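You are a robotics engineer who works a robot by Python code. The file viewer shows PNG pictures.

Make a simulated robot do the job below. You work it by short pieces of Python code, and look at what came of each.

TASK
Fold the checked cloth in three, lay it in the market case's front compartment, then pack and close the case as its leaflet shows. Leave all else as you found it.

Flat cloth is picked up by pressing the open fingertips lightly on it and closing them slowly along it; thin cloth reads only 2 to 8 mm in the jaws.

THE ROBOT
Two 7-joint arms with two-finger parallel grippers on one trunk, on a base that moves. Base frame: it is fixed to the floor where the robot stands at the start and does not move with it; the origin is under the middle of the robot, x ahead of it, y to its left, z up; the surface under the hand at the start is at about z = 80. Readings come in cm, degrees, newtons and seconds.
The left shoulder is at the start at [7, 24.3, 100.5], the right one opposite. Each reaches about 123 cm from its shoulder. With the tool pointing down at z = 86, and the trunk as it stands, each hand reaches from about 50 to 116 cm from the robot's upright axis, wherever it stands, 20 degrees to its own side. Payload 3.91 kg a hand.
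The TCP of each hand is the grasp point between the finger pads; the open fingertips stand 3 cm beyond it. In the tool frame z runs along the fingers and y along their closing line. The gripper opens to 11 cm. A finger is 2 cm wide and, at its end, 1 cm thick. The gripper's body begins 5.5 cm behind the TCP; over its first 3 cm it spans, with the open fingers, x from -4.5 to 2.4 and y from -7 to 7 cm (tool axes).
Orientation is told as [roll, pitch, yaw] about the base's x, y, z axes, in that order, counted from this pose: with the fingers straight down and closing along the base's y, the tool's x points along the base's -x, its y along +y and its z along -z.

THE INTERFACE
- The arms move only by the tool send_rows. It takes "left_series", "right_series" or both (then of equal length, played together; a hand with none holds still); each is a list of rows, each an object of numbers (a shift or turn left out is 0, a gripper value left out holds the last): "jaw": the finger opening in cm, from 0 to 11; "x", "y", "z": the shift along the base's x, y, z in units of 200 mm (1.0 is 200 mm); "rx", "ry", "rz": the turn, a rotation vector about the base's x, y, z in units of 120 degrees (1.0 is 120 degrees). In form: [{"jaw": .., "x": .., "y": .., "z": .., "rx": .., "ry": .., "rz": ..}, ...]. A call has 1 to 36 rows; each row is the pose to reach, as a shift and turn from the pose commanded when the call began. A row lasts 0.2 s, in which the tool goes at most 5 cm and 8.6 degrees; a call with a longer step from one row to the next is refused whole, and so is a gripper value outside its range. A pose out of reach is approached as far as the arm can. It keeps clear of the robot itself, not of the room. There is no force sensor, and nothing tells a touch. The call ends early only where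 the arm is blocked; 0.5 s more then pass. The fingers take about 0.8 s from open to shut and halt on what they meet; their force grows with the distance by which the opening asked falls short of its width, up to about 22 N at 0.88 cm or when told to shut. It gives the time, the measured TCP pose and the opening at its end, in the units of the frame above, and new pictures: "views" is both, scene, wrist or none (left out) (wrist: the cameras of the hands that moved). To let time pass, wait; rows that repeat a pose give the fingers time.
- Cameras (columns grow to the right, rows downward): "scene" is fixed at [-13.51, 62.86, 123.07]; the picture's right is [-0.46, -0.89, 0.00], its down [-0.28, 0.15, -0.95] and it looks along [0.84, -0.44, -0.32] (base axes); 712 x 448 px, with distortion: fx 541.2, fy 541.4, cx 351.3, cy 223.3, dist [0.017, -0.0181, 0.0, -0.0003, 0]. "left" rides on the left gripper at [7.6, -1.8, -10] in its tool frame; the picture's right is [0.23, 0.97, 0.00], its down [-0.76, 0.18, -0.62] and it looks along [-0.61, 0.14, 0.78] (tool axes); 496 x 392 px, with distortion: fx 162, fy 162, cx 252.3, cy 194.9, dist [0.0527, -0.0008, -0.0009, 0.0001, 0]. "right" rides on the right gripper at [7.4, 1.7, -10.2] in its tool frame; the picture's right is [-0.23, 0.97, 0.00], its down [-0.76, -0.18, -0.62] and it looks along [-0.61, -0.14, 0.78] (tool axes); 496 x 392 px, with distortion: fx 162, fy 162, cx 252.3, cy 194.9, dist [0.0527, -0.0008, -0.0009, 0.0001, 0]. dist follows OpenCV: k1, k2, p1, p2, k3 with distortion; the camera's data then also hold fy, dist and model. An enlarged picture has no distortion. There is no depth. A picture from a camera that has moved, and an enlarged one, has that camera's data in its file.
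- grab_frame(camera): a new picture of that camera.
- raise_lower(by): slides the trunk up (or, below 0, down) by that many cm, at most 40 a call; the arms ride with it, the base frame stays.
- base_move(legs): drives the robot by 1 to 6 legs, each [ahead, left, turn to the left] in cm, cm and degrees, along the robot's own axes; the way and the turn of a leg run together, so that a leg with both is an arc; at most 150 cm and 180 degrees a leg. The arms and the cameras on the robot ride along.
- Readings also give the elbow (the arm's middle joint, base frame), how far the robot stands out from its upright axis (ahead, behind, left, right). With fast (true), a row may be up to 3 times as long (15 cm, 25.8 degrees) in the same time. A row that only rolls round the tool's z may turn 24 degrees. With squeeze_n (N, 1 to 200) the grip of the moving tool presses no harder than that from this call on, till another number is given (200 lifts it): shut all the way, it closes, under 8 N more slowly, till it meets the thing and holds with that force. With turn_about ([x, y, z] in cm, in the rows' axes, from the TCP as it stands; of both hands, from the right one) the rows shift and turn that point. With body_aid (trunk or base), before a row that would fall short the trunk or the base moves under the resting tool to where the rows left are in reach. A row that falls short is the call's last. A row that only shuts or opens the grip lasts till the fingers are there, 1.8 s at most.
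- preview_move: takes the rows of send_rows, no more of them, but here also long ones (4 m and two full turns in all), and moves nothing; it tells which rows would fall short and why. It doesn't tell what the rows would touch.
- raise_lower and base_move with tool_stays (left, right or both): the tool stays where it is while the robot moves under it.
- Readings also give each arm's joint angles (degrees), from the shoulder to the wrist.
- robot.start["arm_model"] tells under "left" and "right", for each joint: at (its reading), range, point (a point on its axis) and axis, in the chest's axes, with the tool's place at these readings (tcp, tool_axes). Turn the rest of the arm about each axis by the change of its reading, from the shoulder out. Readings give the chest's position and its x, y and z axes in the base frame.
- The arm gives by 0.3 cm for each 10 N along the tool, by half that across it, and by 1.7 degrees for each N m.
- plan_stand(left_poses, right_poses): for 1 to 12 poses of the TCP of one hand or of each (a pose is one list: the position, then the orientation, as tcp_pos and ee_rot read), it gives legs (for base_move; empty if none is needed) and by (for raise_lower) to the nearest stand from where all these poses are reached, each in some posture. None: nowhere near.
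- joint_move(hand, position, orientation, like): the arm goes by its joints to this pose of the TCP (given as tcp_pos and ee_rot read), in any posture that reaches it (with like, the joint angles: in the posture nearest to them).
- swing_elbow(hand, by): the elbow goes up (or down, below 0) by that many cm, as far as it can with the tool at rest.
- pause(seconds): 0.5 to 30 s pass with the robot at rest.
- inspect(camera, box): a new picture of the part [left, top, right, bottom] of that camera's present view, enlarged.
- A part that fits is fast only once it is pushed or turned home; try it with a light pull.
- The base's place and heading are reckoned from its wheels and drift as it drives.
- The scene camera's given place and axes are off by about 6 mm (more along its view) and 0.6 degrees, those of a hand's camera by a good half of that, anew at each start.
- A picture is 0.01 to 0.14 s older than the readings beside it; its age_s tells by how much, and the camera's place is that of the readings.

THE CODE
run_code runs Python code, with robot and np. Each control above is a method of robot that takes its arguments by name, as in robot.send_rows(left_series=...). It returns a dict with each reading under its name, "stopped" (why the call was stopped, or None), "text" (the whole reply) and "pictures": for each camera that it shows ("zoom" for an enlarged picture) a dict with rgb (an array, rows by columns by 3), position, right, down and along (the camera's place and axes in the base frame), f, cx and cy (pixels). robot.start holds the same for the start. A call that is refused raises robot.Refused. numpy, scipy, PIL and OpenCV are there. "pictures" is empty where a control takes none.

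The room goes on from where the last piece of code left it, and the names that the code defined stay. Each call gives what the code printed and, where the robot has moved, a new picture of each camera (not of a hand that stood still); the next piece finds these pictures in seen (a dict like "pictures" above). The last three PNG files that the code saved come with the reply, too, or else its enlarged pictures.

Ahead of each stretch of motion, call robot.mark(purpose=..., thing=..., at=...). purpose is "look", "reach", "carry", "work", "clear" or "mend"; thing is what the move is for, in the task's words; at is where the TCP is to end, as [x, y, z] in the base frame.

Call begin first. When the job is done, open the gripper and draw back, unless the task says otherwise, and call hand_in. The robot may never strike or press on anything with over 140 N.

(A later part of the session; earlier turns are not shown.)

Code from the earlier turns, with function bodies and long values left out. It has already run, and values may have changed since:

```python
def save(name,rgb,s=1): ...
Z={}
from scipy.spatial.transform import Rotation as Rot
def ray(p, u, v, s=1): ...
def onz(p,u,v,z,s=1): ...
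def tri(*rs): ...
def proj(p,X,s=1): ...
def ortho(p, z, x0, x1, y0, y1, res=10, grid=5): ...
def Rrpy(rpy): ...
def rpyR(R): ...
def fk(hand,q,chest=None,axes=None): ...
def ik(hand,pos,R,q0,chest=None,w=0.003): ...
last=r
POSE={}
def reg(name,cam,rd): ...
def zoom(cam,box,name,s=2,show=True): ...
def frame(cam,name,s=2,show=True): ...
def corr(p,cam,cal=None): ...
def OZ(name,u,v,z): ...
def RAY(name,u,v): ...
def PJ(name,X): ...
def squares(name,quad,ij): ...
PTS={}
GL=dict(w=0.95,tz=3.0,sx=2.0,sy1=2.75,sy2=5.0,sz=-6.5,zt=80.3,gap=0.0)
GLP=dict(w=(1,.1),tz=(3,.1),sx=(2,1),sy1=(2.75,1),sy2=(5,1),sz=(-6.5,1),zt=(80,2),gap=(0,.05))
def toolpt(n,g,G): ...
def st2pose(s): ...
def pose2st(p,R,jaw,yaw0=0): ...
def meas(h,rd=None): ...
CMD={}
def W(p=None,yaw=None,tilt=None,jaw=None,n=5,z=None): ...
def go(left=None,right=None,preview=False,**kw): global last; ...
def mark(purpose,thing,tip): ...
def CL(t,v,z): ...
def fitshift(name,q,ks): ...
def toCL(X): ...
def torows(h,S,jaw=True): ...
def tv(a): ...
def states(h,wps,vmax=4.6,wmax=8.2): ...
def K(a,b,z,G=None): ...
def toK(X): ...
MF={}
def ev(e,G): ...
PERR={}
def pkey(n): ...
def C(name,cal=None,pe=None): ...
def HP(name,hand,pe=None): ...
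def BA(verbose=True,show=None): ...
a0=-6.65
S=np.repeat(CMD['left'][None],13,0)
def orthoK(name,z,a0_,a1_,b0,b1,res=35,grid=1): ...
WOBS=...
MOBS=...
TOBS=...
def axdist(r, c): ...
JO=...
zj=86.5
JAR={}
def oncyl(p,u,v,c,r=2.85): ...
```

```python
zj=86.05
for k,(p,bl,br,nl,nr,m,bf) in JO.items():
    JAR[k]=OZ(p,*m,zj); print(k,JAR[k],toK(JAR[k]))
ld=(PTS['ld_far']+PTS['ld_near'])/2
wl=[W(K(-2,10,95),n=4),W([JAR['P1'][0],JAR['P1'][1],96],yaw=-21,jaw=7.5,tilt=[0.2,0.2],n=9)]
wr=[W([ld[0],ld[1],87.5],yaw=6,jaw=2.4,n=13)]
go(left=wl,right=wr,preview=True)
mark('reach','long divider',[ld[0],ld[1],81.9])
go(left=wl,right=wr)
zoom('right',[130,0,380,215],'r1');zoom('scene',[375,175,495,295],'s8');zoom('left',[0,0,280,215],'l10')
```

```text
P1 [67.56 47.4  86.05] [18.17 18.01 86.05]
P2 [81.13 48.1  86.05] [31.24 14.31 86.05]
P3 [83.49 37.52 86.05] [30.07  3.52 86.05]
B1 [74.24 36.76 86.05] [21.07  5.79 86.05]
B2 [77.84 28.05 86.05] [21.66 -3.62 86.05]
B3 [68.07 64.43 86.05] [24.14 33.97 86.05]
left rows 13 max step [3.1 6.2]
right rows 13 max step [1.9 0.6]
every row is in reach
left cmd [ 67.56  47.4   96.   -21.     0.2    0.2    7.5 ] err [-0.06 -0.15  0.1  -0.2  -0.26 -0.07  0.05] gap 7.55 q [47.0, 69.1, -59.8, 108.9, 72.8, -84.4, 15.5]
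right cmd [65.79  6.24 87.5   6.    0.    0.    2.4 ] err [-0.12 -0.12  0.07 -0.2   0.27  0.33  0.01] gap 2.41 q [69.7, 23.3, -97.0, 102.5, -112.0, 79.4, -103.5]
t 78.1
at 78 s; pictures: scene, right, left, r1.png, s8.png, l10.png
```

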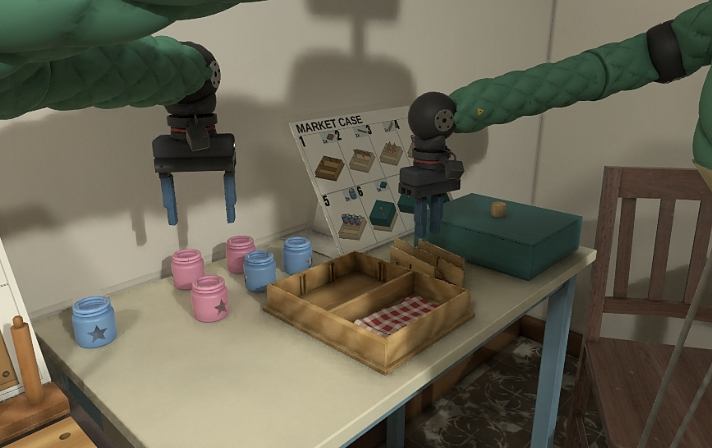

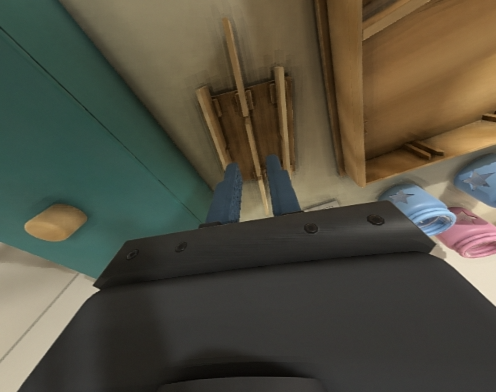

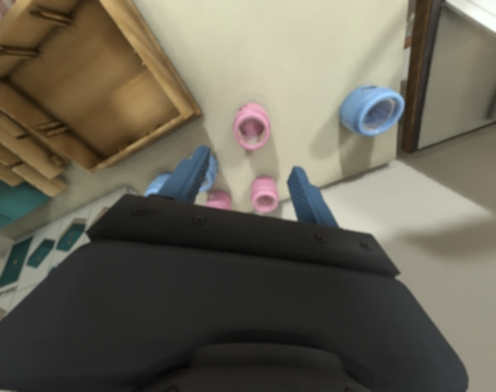

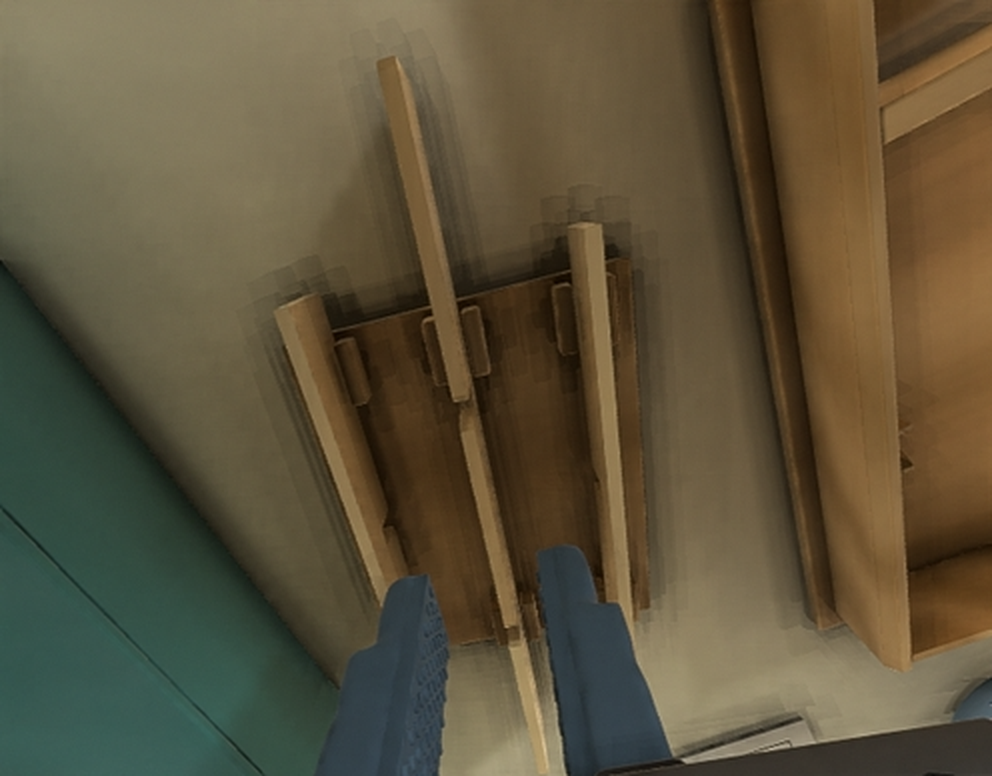

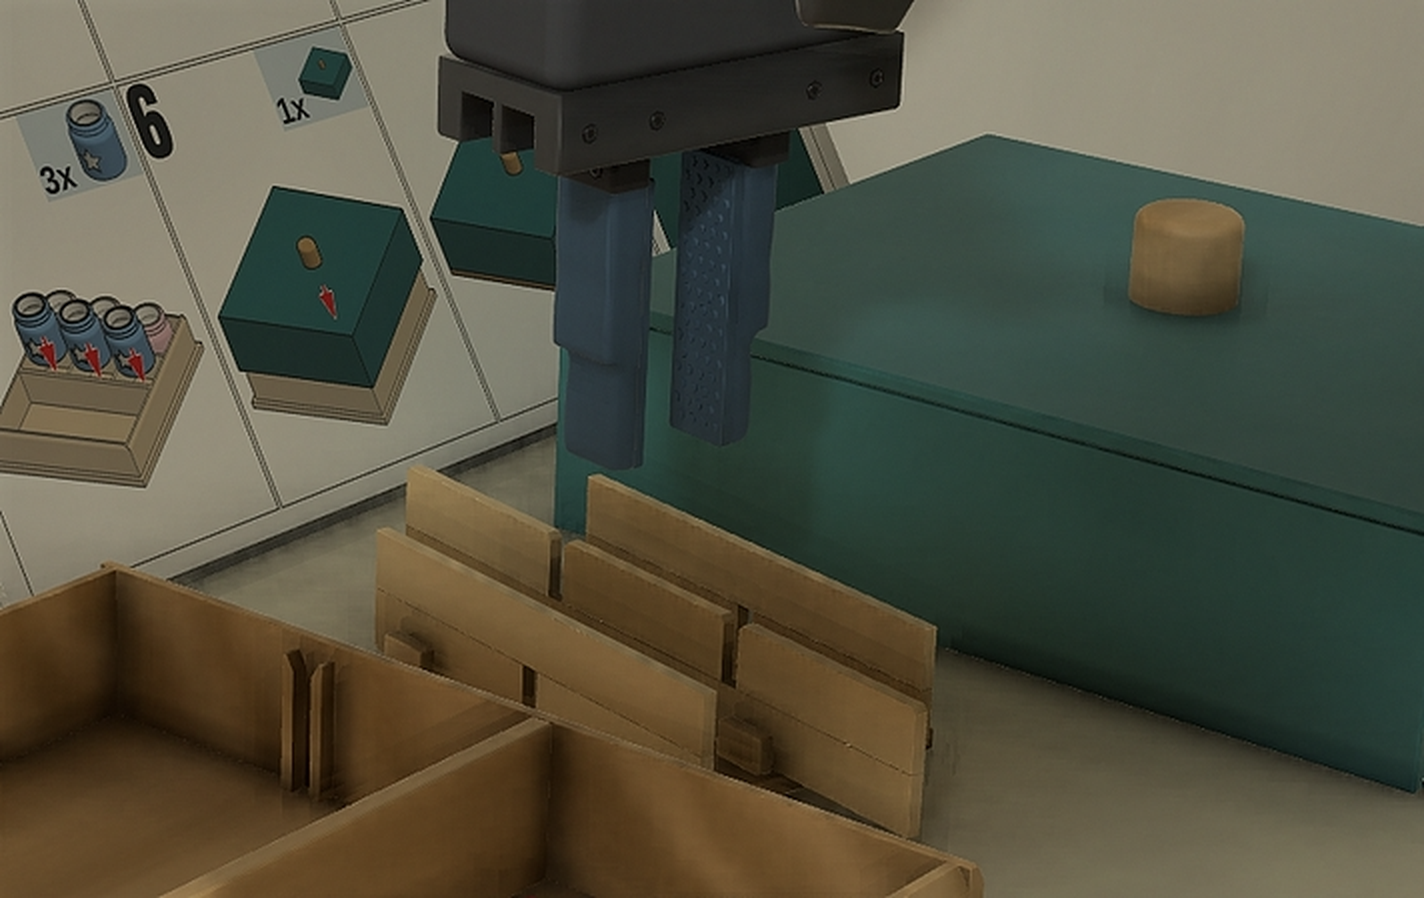

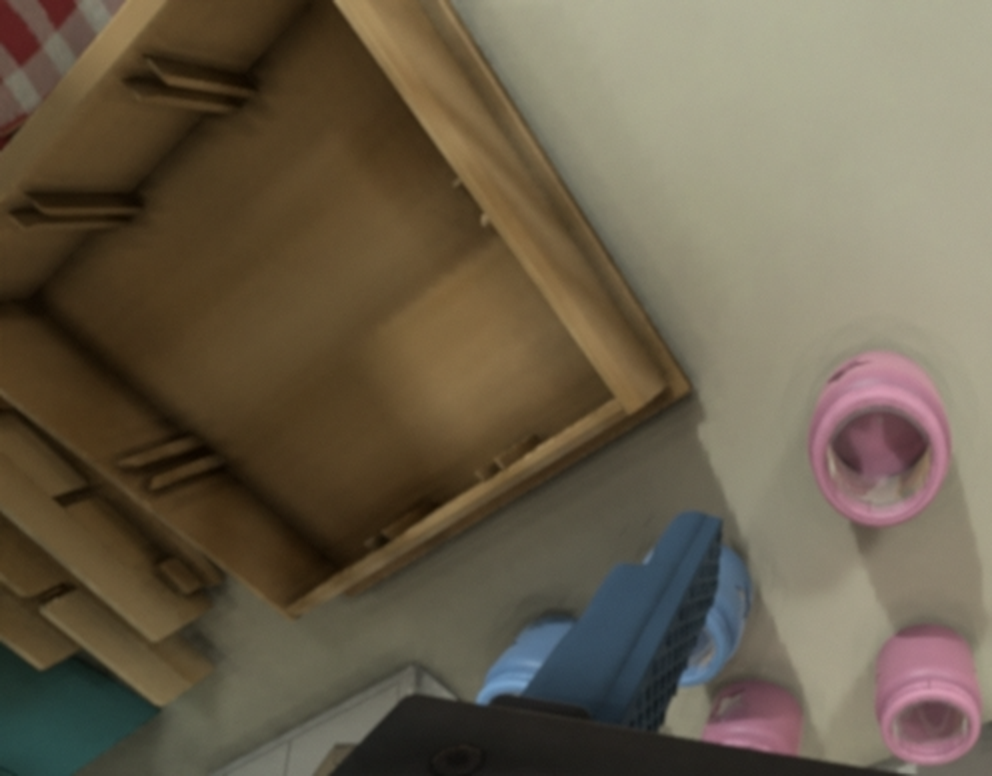

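```python
WOBS=[o for o in WOBS if not(o[0]=='l6' and o[1]=='s1_far')]
WOBS+=[('r1','s1_near',584,227,2),('r1','s2_near',285,310,2),('r1','ld_near',387,65,3),('r1','ld_far',543,772,3),('r1','sl_n',463,410,3),('r1','sl_f',514,636,3),('k5','sl_n',866,383,4),('k5','sl_f',545,228,4),('R1','sl_f',416,375,3),('l6','sl_n',436,414,3),('l6','sl_f',391,636,3)]
MOBS+=[('r1','K(am0,-B,kt)',882,112,3),('r1','K(am1,-B,kt)',885,145,3),('r1','K(A,-B,kt)',911,655,3),('l10','K(A,B,kt)',616,399,2.5),('l10','K(A,-B,kt)',293,606,3)]
TOBS+=[('s8','right','s2',590,133),('s8','right','s1',657,120),('s8','right','s-1',813,90),('s8','right','s-2',877,78),('s8','right','t-n',722,446),('s8','right','t-f',670,425),('s8','right','t+n',642,466),('r1','right','t-n',428,575),('r1','right','t+n',538,554)]
BA(show=['r1','s8','l10','k5','l6','R1'])
for n in('ld','s1','s2'):
    d=PTS[n+'_far']-PTS[n+'_near']; print(n,(PTS[n+'_far']+PTS[n+'_near'])/2,np.linalg.norm(d),np.degrees(np.arctan2(d[1],d[0])))
print((PTS['sl_f']+PTS['sl_n'])/2,np.linalg.norm(PTS['sl_f']-PTS['sl_n']))
P,R,g=HP('r1','right');print(pose2st(P,R,g))
zoom('scene',[380,100,460,170],'s9')
```

```text
R1 rms 3.4 [('K(A,-B,kt)', array([-3., -6.])), ('K(A+ww+mg,-B-ww-mg,kf)', array([3., 9.]))]
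k5 rms 1.2 []
l10 rms 2.5 []
l6 rms 1.4 []
r1 rms 3.1 [('s2_near', array([-6., -1.])), ('K(am0,-B,kt)', array([-5., -4.])), ('K(am1,-B,kt)', array([-6., -3.]))]
r1 tool rms 8.6 10.5
s8 tool rms 2.4 5.1
{'scene': array([-0.44,  0.14,  0.05, -0.55, -0.23,  0.3 ]), 'left': array([ 0.15,  0.73, -0.28,  0.01, -0.17, -0.03]), 'right': array([-0.07,  0.39,  0.1 ,  0.59,  0.37, -0.49])}
w=0.95(0.02) tz=3.06(0.10) sx=2.35(0.03) sy1=2.53(0.01) sy2=4.61(0.02) sz=-6.38(0.10) zt=79.91(0.11) gap=0.11(0.01) kx=56.10(0.04) ky=24.51(0.03) kth=18.68(0.08) A=12.15(0.03) B=9.95(0.02) kf=80.70(0.10) kt=84.65(0.10) am0=-1.62(0.03) am1=-1.09(0.03) ww=0.63(0.02) mg=0.63(0.03) gb=3.41(0.02) ga=5.49(0.05) gw=0.60(0.02) gd=0.46(0.03) gt=84.30(0.10)
ld_far [75.39  7.24 83.87]; ld_near [55.99  5.3  83.85]; lid_fl [78.14  0.56 87.08]; lid_nr [ 60.15 -29.15  87.04]; s1_far [71.74 10.53 83.91]; s1_near [58.95  9.14 83.84]; s2_far [72.43  3.37 83.9 ]; s2_near [59.68  2.01 83.81]; sl_f [68.95  6.63 83.97]; sl_n [62.26  5.96 83.89]; 
ld [65.69  6.27 83.86] 19.491485433101957 5.704602469574652
s1 [65.34  9.84 83.88] 12.863599090012912 6.185625240999358
s2 [66.05  2.69 83.86] 12.815929743268406 6.073677857609707
[65.61  6.3  83.93] 6.725036040099158
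[65.65  6.1  87.49  5.91  0.03  0.42  2.41]
at 78 s; pictures: s9.png
```

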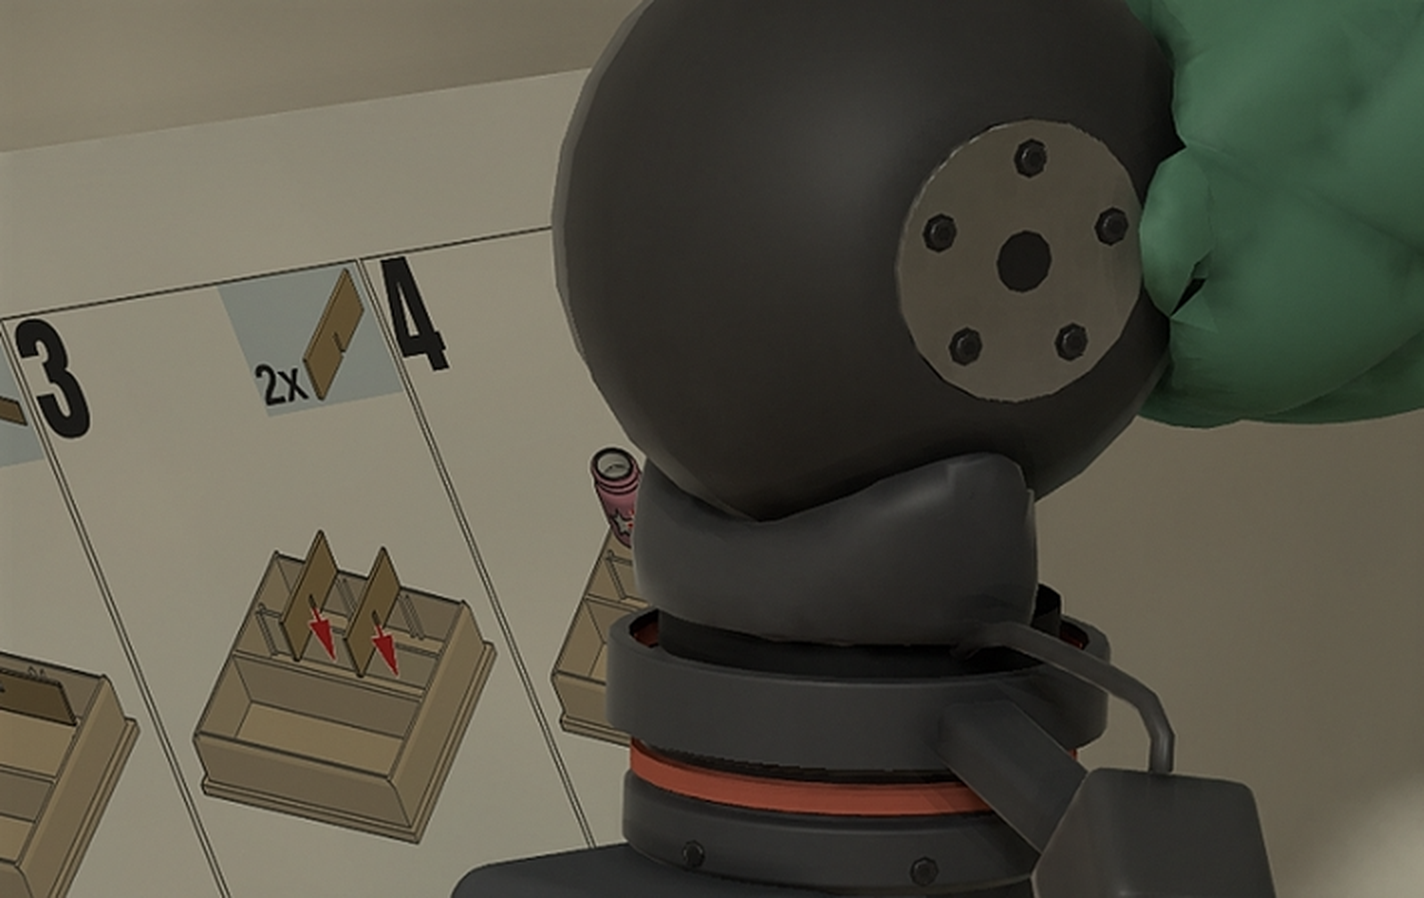

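```python
for n in ['L0','R0','R1','lfl','rfr','l1z','l4','l5','l9','r1','l10']:
    cam,ps=POSE[n];P,R,g=ps[cam];p=Z[n]
    print(n,R.T@(p['position']-P),np.round(R.T@p['along']*100,2),np.round(R.T@p['right']*100,2),p['f'],p.get('age_s'))
for o in TOBS:
    if o[0] in('r1','rfr'):
        P,R,g=HP(o[0],o[1]);print(o,PJ(o[0],P+R@toolpt(o[2],g,GL)))
zoom('right',[205,135,305,215],'r2');zoom('right',[120,195,400,280],'r3',2.5)
```

```text
L0 [ 7.54 -1.64 -9.91] [-60.83  14.19  78.09] [22.72 97.39 -0.  ] 178.6 0.038
R0 [  7.52   1.74 -10.06] [-60.62 -14.11  78.26] [-22.54  97.43   0.11] 178.6 0.048
R1 [  7.52   1.74 -10.06] [-60.62 -14.11  78.26] [-22.54  97.43   0.11] 467.5 0.048
lfl [ 7.7  -1.81 -9.99] [-60.95  14.22  78.  ] [22.78 97.37  0.06] 344.1 0.048
rfr [  7.6    1.62 -10.12] [-60.7  -14.16  78.19] [-22.53  97.43   0.15] 308.1 0.025
l1z [  7.65  -1.69 -10.17] [-60.45  14.2   78.38] [22.63 97.4  -0.2 ] 249.1 0.052
l4 [ 7.63 -1.48 -9.98] [-60.71  14.45  78.13] [22.78 97.38 -0.32] 310.4 0.036
l5 [ 7.6  -1.82 -9.9 ] [-60.81  13.99  78.15] [22.47 97.45  0.04] 224.9 0.041
l9 [ 7.51 -1.63 -9.99] [-60.69  14.11  78.21] [22.6  97.41 -0.04] 249.1 0.047
r1 [  7.37   1.85 -10.11] [-60.88 -14.11  78.07] [-22.42  97.45   0.12] 310.2 0.034
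l10 [  7.61  -1.75 -10.06] [-60.74  14.18  78.17] [22.72 97.38 -0.02] 310.7 0.023
('rfr', 'right', 't-n', 283, 444) [[286.76 445.37]]
('rfr', 'right', 't-f', 322, 522) [[325.32 521.58]]
('rfr', 'right', 't+n', 867, 322) [[869.99 327.76]]
('rfr', 'right', 't+f', 866, 420) [[867.81 420.64]]
('rfr', 'right', 's-2', 15, 825) [[ 17.19 825.28]]
('rfr', 'right', 's-1', 231, 797) [[232.07 795.71]]
('rfr', 'right', 's1', 842, 711) [[841.95 711.77]]
('rfr', 'right', 's2', 1134, 669) [[1134.18  671.55]]
('r1', 'right', 't-n', 428, 575) [[417.51 569.09]]
('r1', 'right', 't+n', 538, 554) [[528.27 546.63]]
at 78 s; pictures: r2.png, r3.png
```

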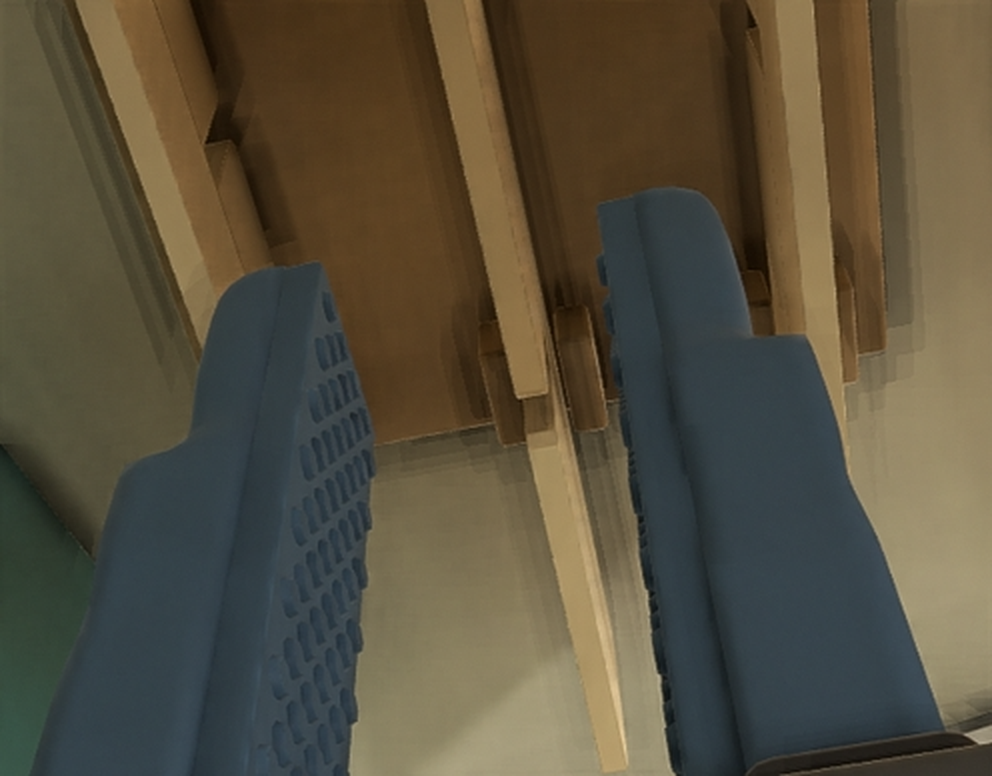

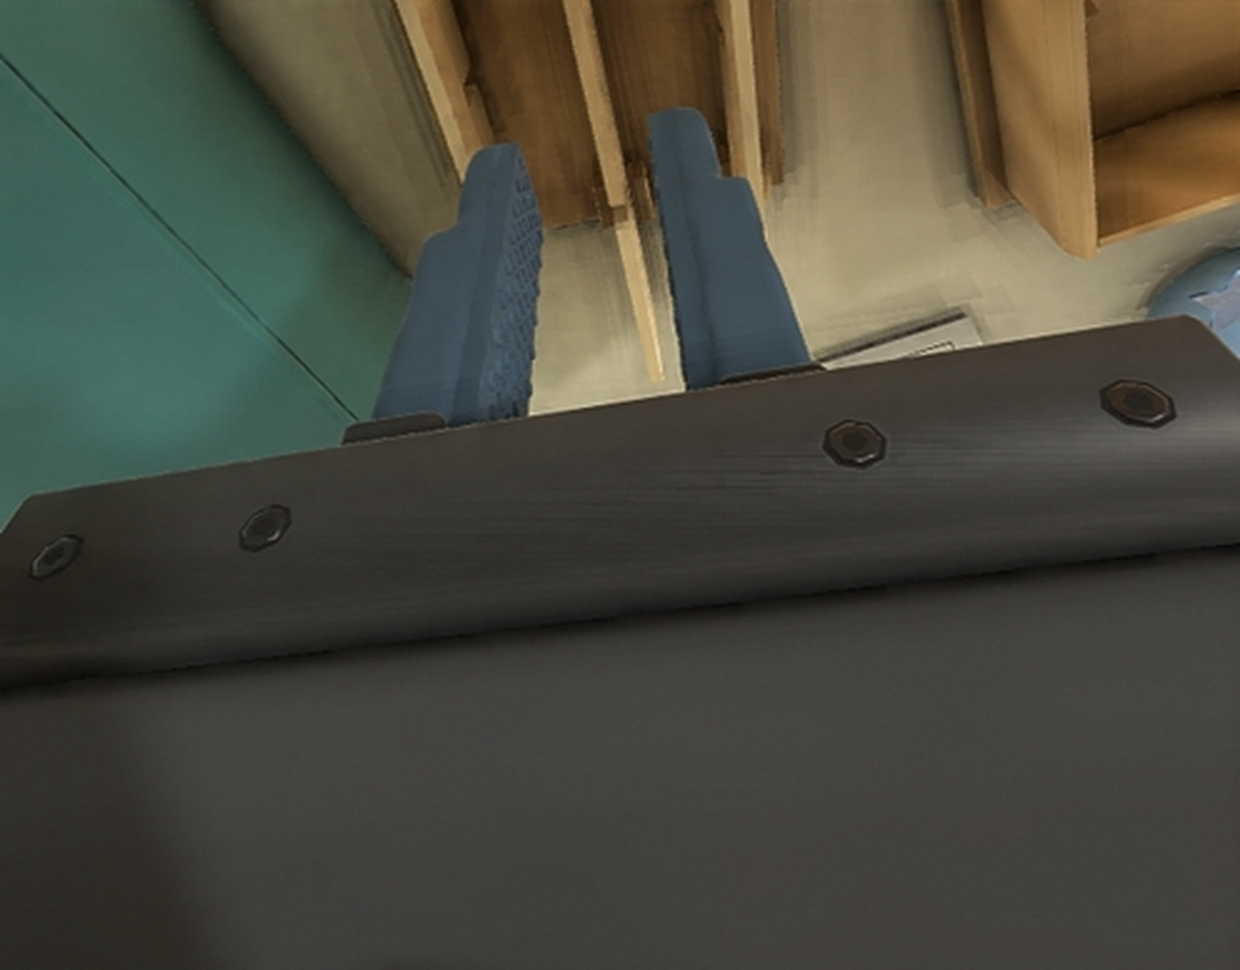

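```python
MOUNT={}
for cam in('left','right'):
    ps_=[];Rs=[];seenk=set()
    for n in Z:
        if POSE[n][0]==cam and tuple(POSE[n][1][cam][0]) not in seenk:
            P,R,g=POSE[n][1][cam];p=Z[n];seenk.add(tuple(P))
            ps_.append(R.T@(p['position']-P));Rs.append(R.T@np.stack([p['right'],p['down'],p['along']],1))
    MOUNT[cam]=(np.mean(ps_,0),Rot.from_matrix(np.array(Rs)).mean().as_matrix());print(cam,len(ps_),MOUNT[cam][0],np.std(ps_,0))
def hand_from(p,cam):
    M=Rot.from_matrix(np.stack([p['right'],p['down'],p['along']],1)).as_matrix(); R=M@MOUNT[cam][1].T
    return np.array(p['position'])-R@MOUNT[cam][0],R
CAMP={}
for n in Z:
    cam=POSE[n][0]
    if cam!='scene': CAMP[cam,tuple(POSE[n][1][cam][0])]=Z[n]
def HP(name,hand,pe=None):
    P,R,g=POSE[name][1][hand]; k=(hand,tuple(P)); e=(PERR if pe is None else pe).get(k); P0=P
    if k in CAMP: P,R=hand_from(CAMP[k],hand)
    if e is not None:
        Re=Rot.from_rotvec(np.radians(e[3:])).as_matrix(); P=P0+e[:3]+Re@(P-P0); R=Re@R
    return P,R,g
_zoom=zoom
def zoom(cam,box,name,s=2,show=True):
    p=_zoom(cam,box,name,s,show)
    if cam!='scene': CAMP[cam,tuple(POSE[name][1][cam][0])]={k:v for k,v in p.items() if k!='rgb'}
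    return p
def cammeas(h):
    p=robot.grab_frame(camera=h)['pictures'][h]; P,R=hand_from(p,h)
    return pose2st(P,R,last[h+'_finger_gap'],CMD[h][3])
TOBS+=[('r2','right','t-n',320,262),('r2','right','t-f',374,448),('r2','right','t+n',597,205),('r3','right','s-2',56,556),('r3','right','s-1',265,528),('r3','right','s1',855,443),('r3','right','s2',1138,403)]
BA()
for n in('ld','s1','s2'):
    d=PTS[n+'_far']-PTS[n+'_near']; print(n,(PTS[n+'_far']+PTS[n+'_near'])/2,np.linalg.norm(d),np.degrees(np.arctan2(d[1],d[0])))
print((PTS['sl_f']+PTS['sl_n'])/2,np.linalg.norm(PTS['sl_f']-PTS['sl_n']))
P,R,g=HP('r1','right');print(pose2st(P,R,g),cammeas('right'),meas('right'))
for k,v in PERR.items(): print(k[0],v)
```

```text
left 12 [ 7.6  -1.7  -9.97] [0.09 0.09 0.09]
right 3 [  7.5    1.74 -10.1 ] [0.1  0.1  0.03]
L0 rms 1.1 []
R0 rms 0.1 []
R1 rms 3.2 [('K(A,-B,kt)', array([-4., -8.])), ('K(A+ww+mg,-B-ww-mg,kf)', array([3., 6.]))]
cl rms 0.4 []
cl2 rms 0.3 []
k1 rms 1.2 []
k2 rms 1.1 []
k3 rms 2.3 [('K(-A,-B,kt)', array([-5.,  0.]))]
k4 rms 1.0 []
k5 rms 1.0 []
l10 rms 2.7 [('K(A,B,kt)', array([ 4., -0.]))]
l1z rms 0.5 []
l4 rms 2.1 [('K(-A-ww-mg,B+ww+mg,kf)', array([-5.,  0.]))]
l5 rms 1.4 []
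l6 rms 1.5 []
l9 rms 1.3 []
lf tool rms 0.5 1.3
lfl rms 0.8 []
lfl tool rms 2.0 6.4
lid rms 0.3 []
r1 rms 1.8 [('s1_near', array([5., 1.])), ('s2_near', array([-3., -0.]))]
r1 tool rms 1.1 2.1
r2 tool rms 4.1 9.8
r3 tool rms 0.6 1.2
rf tool rms 0.8 1.5
rfr rms 0.5 []
rfr tool rms 1.0 3.4
s4 tool rms 0.7 1.9
s6 tool rms 0.8 1.3
s7 tool rms 1.2 1.7
s8 tool rms 0.7 1.3
{'scene': array([-0.59,  0.21,  0.19, -0.51, -0.16,  0.27]), 'left': array([ 0.06,  0.61, -0.32, -0.31, -0.06, -0.01]), 'right': array([-0.23,  0.3 ,  0.1 ,  0.33,  0.56, -0.21])}
w=0.98(0.01) tz=3.05(0.09) sx=2.36(0.03) sy1=2.52(0.01) sy2=4.59(0.01) sz=-6.36(0.10) zt=79.92(0.11) gap=0.10(0.01) kx=56.13(0.04) ky=24.50(0.03) kth=18.65(0.08) A=12.15(0.03) B=9.95(0.02) kf=80.70(0.10) kt=84.65(0.10) am0=-1.62(0.03) am1=-1.10(0.03) ww=0.62(0.02) mg=0.64(0.03) gb=3.41(0.02) ga=5.50(0.05) gw=0.60(0.02) gd=0.47(0.03) gt=84.30(0.10)
ld_far [75.44  7.19 83.87]; ld_near [55.99  5.3  83.89]; lid_fl [78.2   0.6  87.11]; lid_nr [ 60.16 -29.11  87.07]; s1_far [71.79 10.5  83.91]; s1_near [58.95  9.13 83.86]; s2_far [72.47  3.34 83.9 ]; s2_near [59.64  2.04 83.87]; sl_f [69.    6.6  83.96]; sl_n [62.26  5.94 83.91]; 
ld [65.71  6.24 83.88] 19.54637240675424 5.553644020603998
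s1 [65.37  9.82 83.89] 12.914828723311667 6.097611404267958
s2 [66.06  2.69 83.89] 12.89402472165094 5.753456016330451
[65.63  6.27 83.94] 6.7677614761122555
[65.76  6.19 87.52  5.87  0.23  0.23  2.41] [65.81  6.26 87.6   5.84  0.26  0.23  2.41] [65.67  6.12 87.57  5.8   0.27  0.33  2.41]
left [ 1.06  2.3   0.89 -0.11  0.06 -0.04]
left [ 0.05 -0.14  0.04 -0.03 -0.01  0.01]
left [-0.05  0.    0.01 -0.01  0.05  0.01]
left [ 0.03  0.1   0.05  0.01  0.02 -0.01]
right [ 0.02  0.02  0.01  0.02 -0.03 -0.  ]
right [ 0.02  0.04 -0.01  0.01  0.01  0.01]
left [-0.01 -0.06  0.01 -0.05 -0.01 -0.05]
left [-0.01 -0.02 -0.02 -0.03  0.01 -0.  ]
left [-0.03 -0.02 -0.03  0.02 -0.01 -0.01]
left [0.   0.07 0.01 0.08 0.01 0.02]
left [ 0.01  0.02  0.01 -0.01 -0.01 -0.02]
right [-0.05 -0.07 -0.08 -0.03 -0.    0.03]
at 78 s; pictures: none, as the robot has not moved
```

```python
mark('reach','long divider',[65.7,6.25,81.9])
go(right=[W([65.72,6.28,83.5],yaw=5.85,tilt=[-.25,-.25],n=3),W(z=81.85,n=3),W(jaw=0,n=1),W(n=1)])
print(cammeas('right'),meas('right'));print(cammeas('left'),meas('left'))
mark('carry','long divider',K(5.5,0,82.3))
go(right=[W(z=84,n=4),W(z=89,n=4)])
print(cammeas('right'),meas('right'));print(cammeas('left'),meas('left'))
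zoom('right',[130,0,380,215],'r4');zoom('scene',[380,195,475,285],'s10')
```

```text
right cmd [65.72  6.28 81.85  5.85 -0.25 -0.25  0.  ] err [-0.15 -0.09  0.1   0.05  0.06  0.13  0.34] gap 0.34 q [66.8, 22.1, -99.2, 98.8, -115.3, 76.4, -104.3]
t 80.4
[65.68  6.27 81.88  5.71 -0.09 -0.08  0.34] [65.57  6.19 81.95  5.9  -0.19 -0.12  0.34]
[ 67.48  47.2   96.21 -21.15  -0.05   0.1    7.55] [ 67.48  47.25  96.11 -21.1   -0.06   0.13   7.55]
right cmd [65.72  6.28 89.    5.85 -0.25 -0.25  0.  ] err [-0.24 -0.14  0.06  0.05  0.07  0.03  0.34] gap 0.34 q [70.7, 23.4, -96.9, 103.6, -111.6, 80.4, -102.7]
t 82.3
[65.52  6.26 89.12  5.59 -0.1  -0.13  0.34] [65.48  6.14 89.06  5.9  -0.18 -0.22  0.34]
[ 67.47  47.21  96.21 -21.14  -0.05   0.1    7.55] [ 67.47  47.26  96.11 -21.1   -0.06   0.13   7.55]
at 82 s; pictures: scene, right, r4.png, s10.png
```

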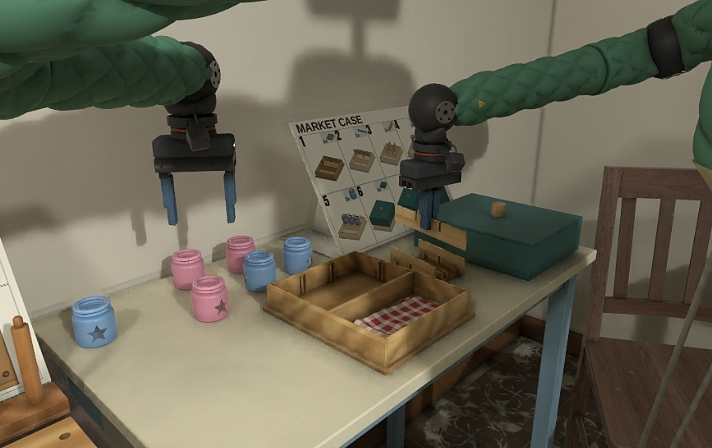

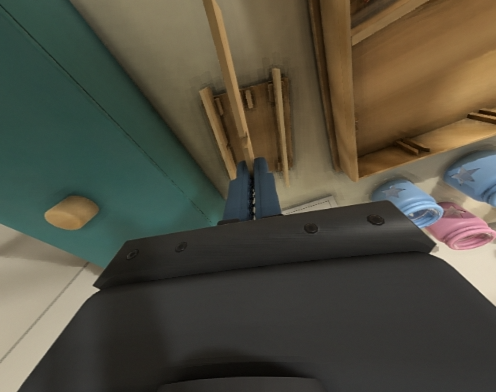

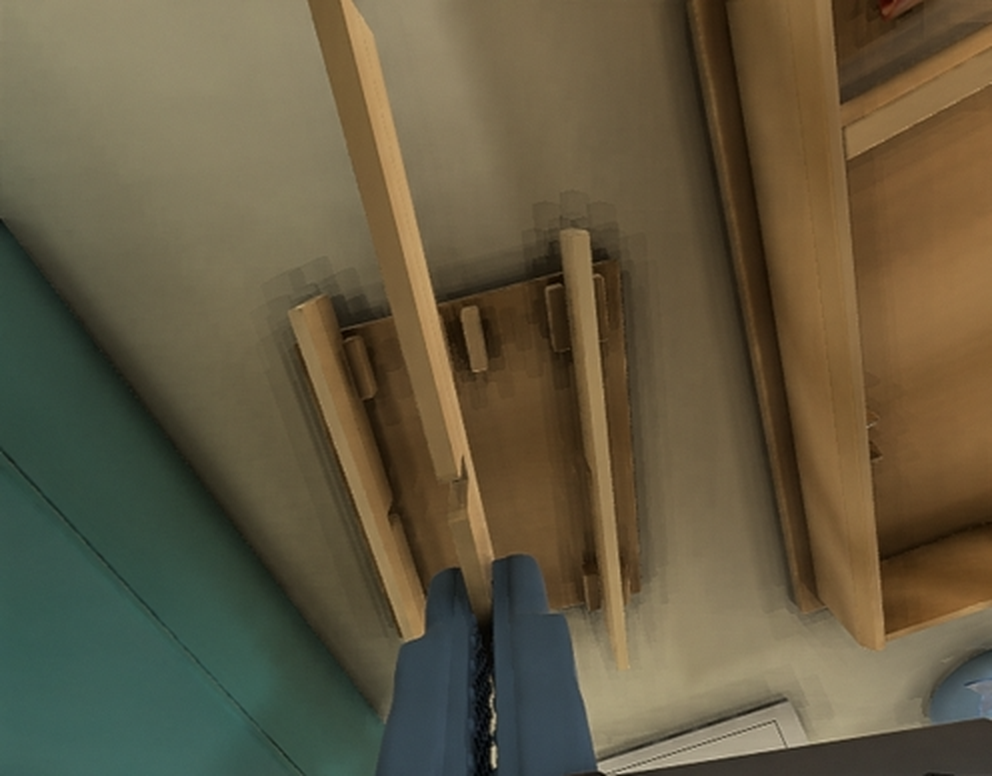

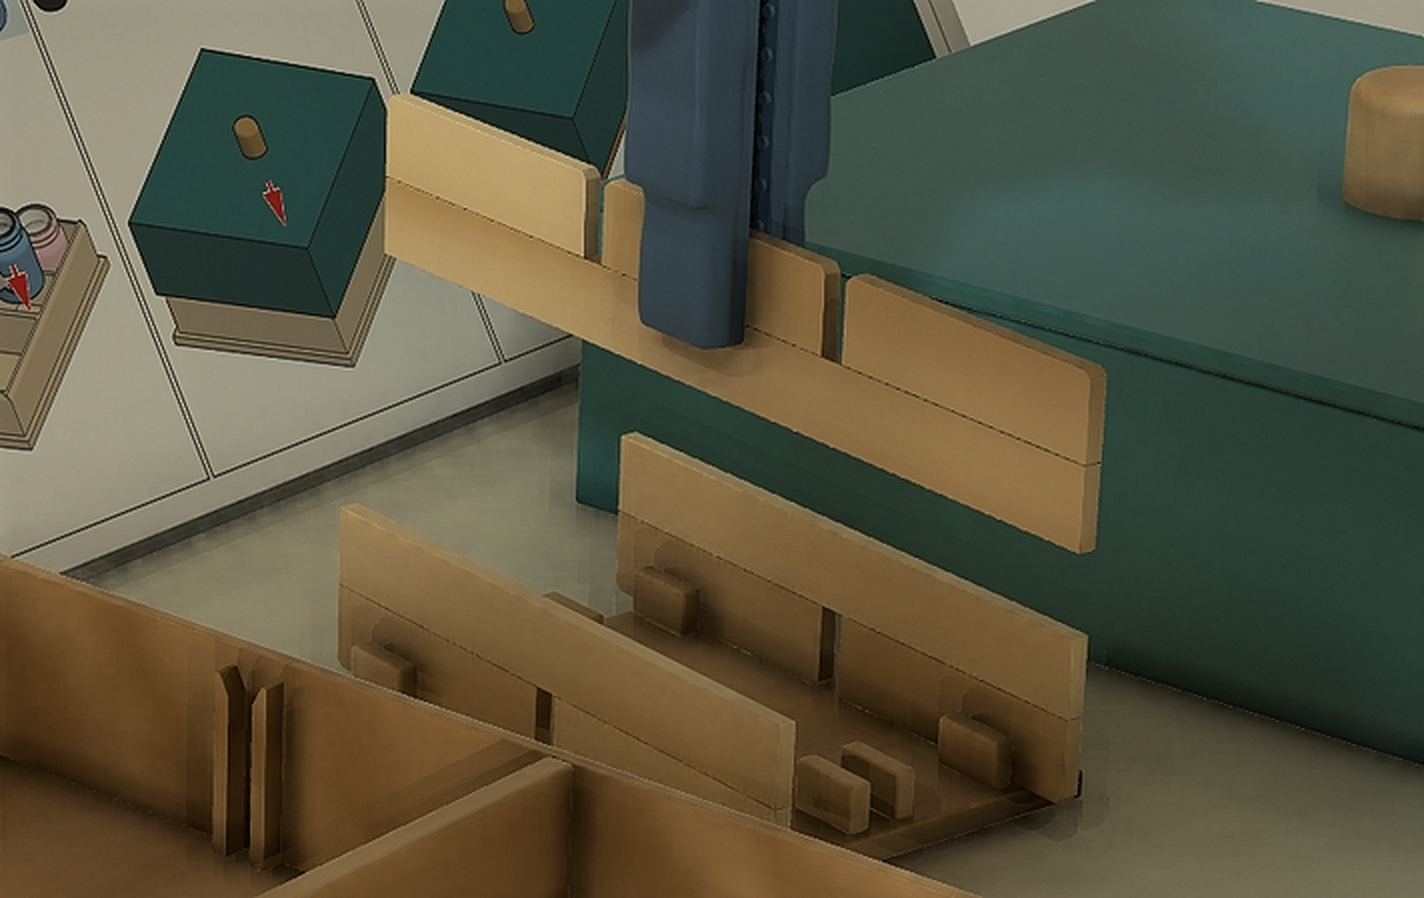

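```python
yk=GL['kth']
wp=[W(K(4.5,-12,90.5),yaw=-25,n=5),W(K(5.5,-1,89),yaw=yk-88,n=6),W(K(5.5,0,86.9),yaw=yk-90,n=4)]
go(right=wp,preview=True)
go(right=wp)
print(toK(cammeas('right')),toK(meas('right')),cammeas('right')[3:],meas('right')[3:])
zoom('scene',[280,215,400,315],'s11');zoom('right',[140,0,370,215],'r5');zoom('left',[0,0,215,185],'l11')
```

```text
right rows 16 max step [2.  7.9]
every row is in reach
right cmd [ 61.34  26.26  86.9  -71.35  -0.25  -0.25   0.  ] err [-0.15 -0.18  0.   -0.05 -0.03  0.15  0.34] gap 0.34 q [60.9, 3.6, -89.3, 90.6, -119.7, 89.3, -21.7]
t 85.9
[ 5.22 -0.2  86.95] [ 5.3  -0.12 86.9 ] [-71.42  -0.45  -0.28   0.34] [-71.4   -0.28  -0.1    0.34]
at 86 s; pictures: scene, right, s11.png, r5.png, l11.png
```

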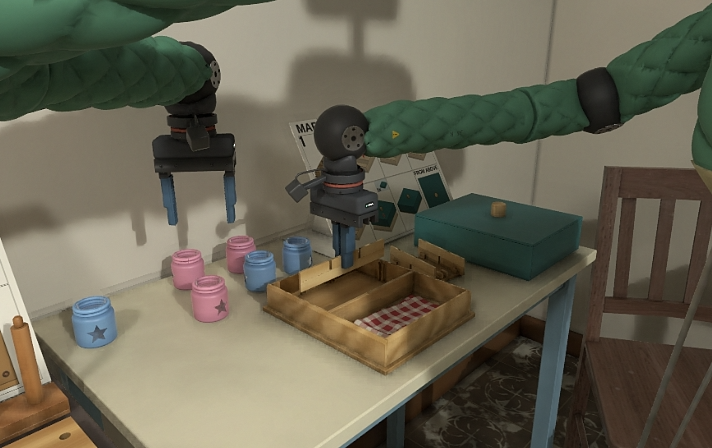

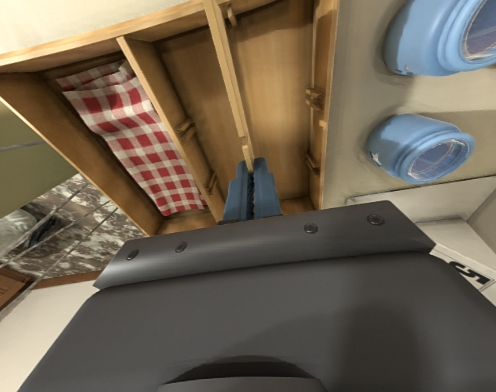

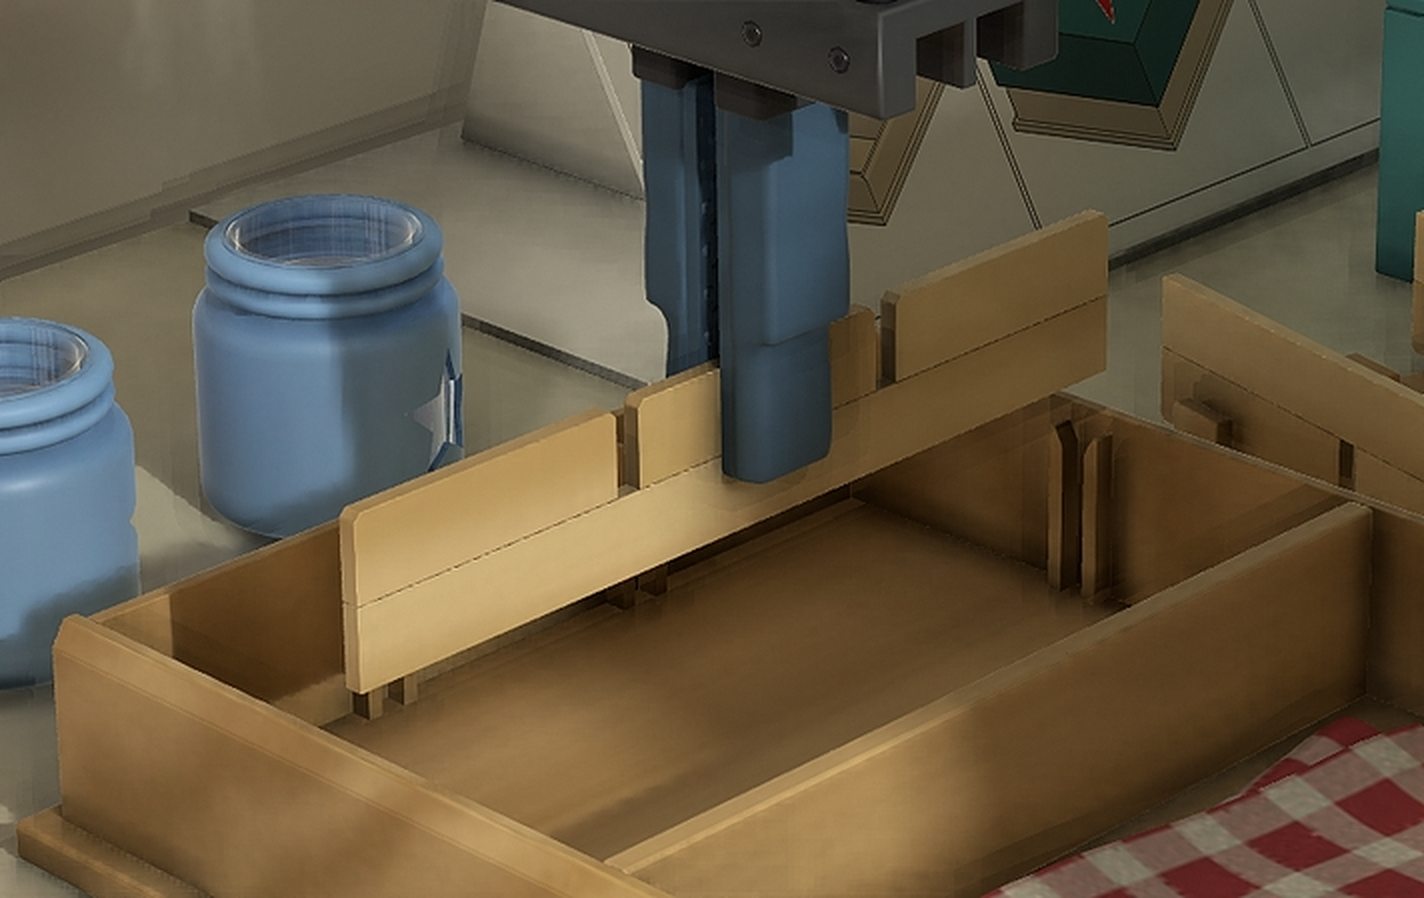

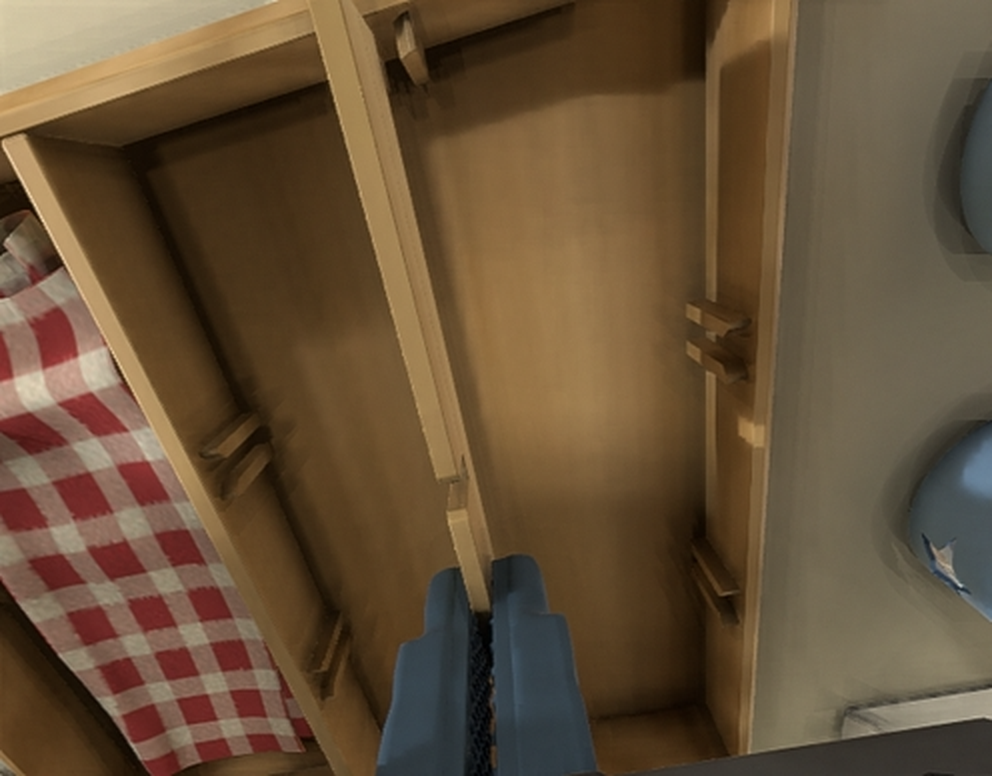

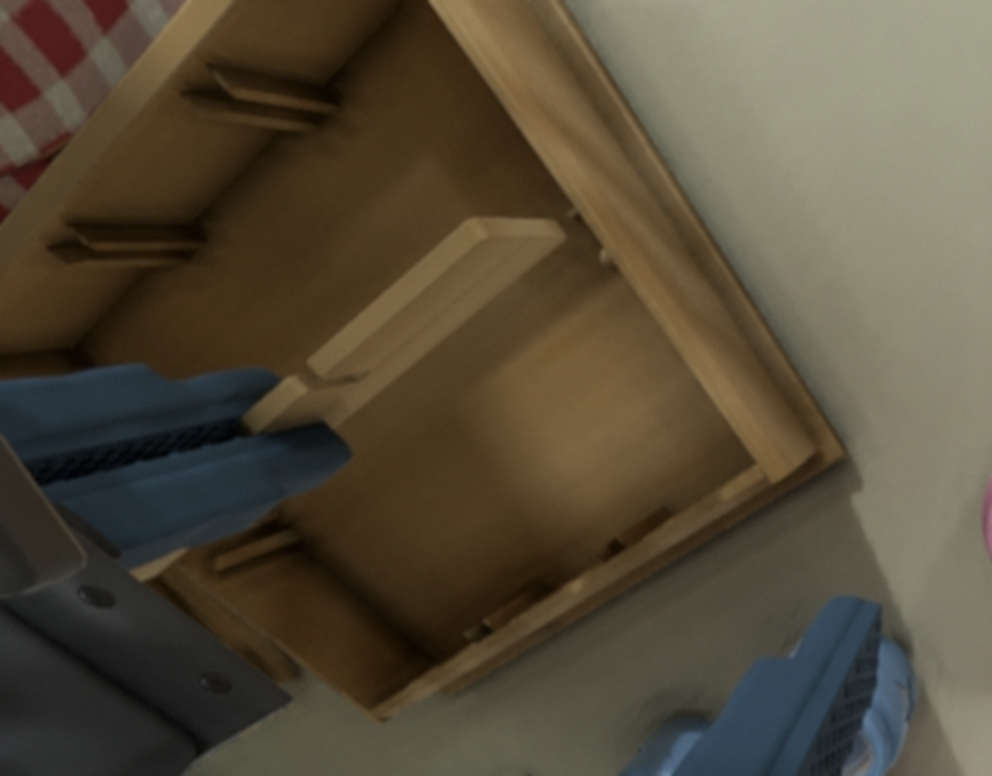

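```python
def addp(**kw):
    for k,v in kw.items(): GL[k]=v[0];GLP[k]=v
addp(da=(5.3,1),db=(0,1),dz=(85.3,1),dy=(0,2),dr=(0,2),dl=(9.8,.3),dt=(.2,.03),dh=(3.6,.1))
MF['D']=lambda s,t,h,G:K(G['da']+t-s*np.radians(G['dy']),G['db']+s-h*np.radians(G['dr']),G['dz']+h+s*np.radians(G['dr']),G)
MOBS+=[('s11','D(dl,-dt,0)',360,694,2),('s11','D(dl,dt,0)',346,686,2),('s11','D(-dl,-dt,0)',1106,372,2),('s11','D(dl,-dt,dh/2)',357,604,2),('s11','D(-dl,-dt,dh/2)',1107,295,2),
('s11','D(gb+.25,-dt,dh/2)',618,498,3),('s11','D(-gb-.25,-dt,dh/2)',896,383,3),
('l11','D(dl,dt,0)',566,237,2),('l11','D(dl,-dt,0)',551,221,2),('r5','D(dl,dt,0)',375,35,3),('r5','D(gb+.25,dt,dh/2)',464,455,3),
('r5','K(am0,B,kt)',3,143,2.5),('r5','K(am1,B,kt)',22,134,2.5),('r5','K(am1,B,kf)',125,146,3),('r5','K(A,-B,kf)',703,704,3),('r5','K(A-gd,gb+gw,kf)',688,302,3),('r5','K(A-gd,gb-gw,kf)',687,352,3),
('l11','K(A,B,kt)',759,464,2.5),('l11','K(ga+gw-.06,B-gd,gt)',602,260,4),('l11','K(ga-gw+.06,B-gd,gt)',568,213,4)]
TOBS+=[('s11','right','s-1',751,33),('s11','right','s-2',838,60),('l11','right','s2',214,684),('l11','right','s1',95,597)]
BA(show=['s11','l11','r5'])
P,R,g=HP('r5','right');s=pose2st(P,R,g);print(toK(s),s[3:])
```

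```text
l11 rms 1.5 []
l11 tool rms 0.7 1.2
r5 rms 1.9 [('K(am1,B,kt)', array([4., 0.]))]
s11 rms 1.0 []
s11 tool rms 0.7 1.1
{'scene': array([-0.58,  0.2 ,  0.22, -0.5 , -0.14,  0.27]), 'left': array([ 0.06,  0.6 , -0.32, -0.32, -0.07,  0.02]), 'right': array([-0.24,  0.29,  0.1 ,  0.33,  0.61, -0.24])}
w=0.99(0.01) tz=3.05(0.09) sx=2.37(0.03) sy1=2.52(0.01) sy2=4.58(0.01) sz=-6.36(0.10) zt=79.95(0.10) gap=0.10(0.01) kx=56.10(0.04) ky=24.49(0.03) kth=18.64(0.07) A=12.14(0.02) B=9.95(0.02) kf=80.73(0.10) kt=84.67(0.10) am0=-1.61(0.02) am1=-1.10(0.03) ww=0.62(0.02) mg=0.64(0.03) gb=3.40(0.02) ga=5.52(0.04) gw=0.60(0.01) gd=0.45(0.03) gt=84.32(0.10) da=5.42(0.05) db=-0.23(0.05) dz=85.50(0.11) dy=0.04(0.29) dr=-0.02(0.20) dl=9.88(0.06) dt=0.19(0.02) dh=3.41(0.06)
ld_far [75.4   7.19 83.89]; ld_near [55.96  5.29 83.91]; lid_fl [78.17  0.59 87.13]; lid_nr [ 60.18 -29.15  87.06]; s1_far [71.76 10.49 83.94]; s1_near [58.92  9.12 83.88]; s2_far [72.44  3.33 83.92]; s2_near [59.61  2.04 83.89]; sl_f [68.96  6.59 83.98]; sl_n [62.23  5.94 83.93]; 
[ 5.38 -0.16 86.93] [-71.41  -0.46  -0.28   0.34]
at 86 s; pictures: none, as the robot has not moved
```

```python
def ah(): t=np.radians(GL['kth']); return np.array([np.cos(t),np.sin(t),0])
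def bh(): t=np.radians(GL['kth']); return np.array([-np.sin(t),np.cos(t),0])
base=CMD['right'][:3]+0.10*ah()+0.23*bh(); t0_=CMD['right'][4:6].copy()
def at(db,z): p=base+db*bh(); p[2]=z; return p
go(right=[W(at(0.12,86.6),tilt=t0_+2.5*ah()[:2],n=3),W(at(0.12,86.05),n=3),W(at(-0.1,85.9),n=3)])
print(toK(cammeas('right')),toK(meas('right')))
zoom('scene',[280,225,400,315],'s12');zoom('left',[60,10,170,100],'l12');zoom('right',[180,0,280,70],'r6')
```

```text
right cmd [ 61.4   26.42  85.9  -71.35   2.12   0.55   0.  ] err [-0.11 -0.02  0.13  0.05 -0.1   0.03  0.34] gap 0.34 q [59.9, 4.2, -88.8, 90.4, -119.7, 86.9, -22.7]
t 88.0
[ 5.43  0.03 85.96] [ 5.53  0.14 86.03]
at 88 s; pictures: scene, right, s12.png, l12.png, r6.png
```

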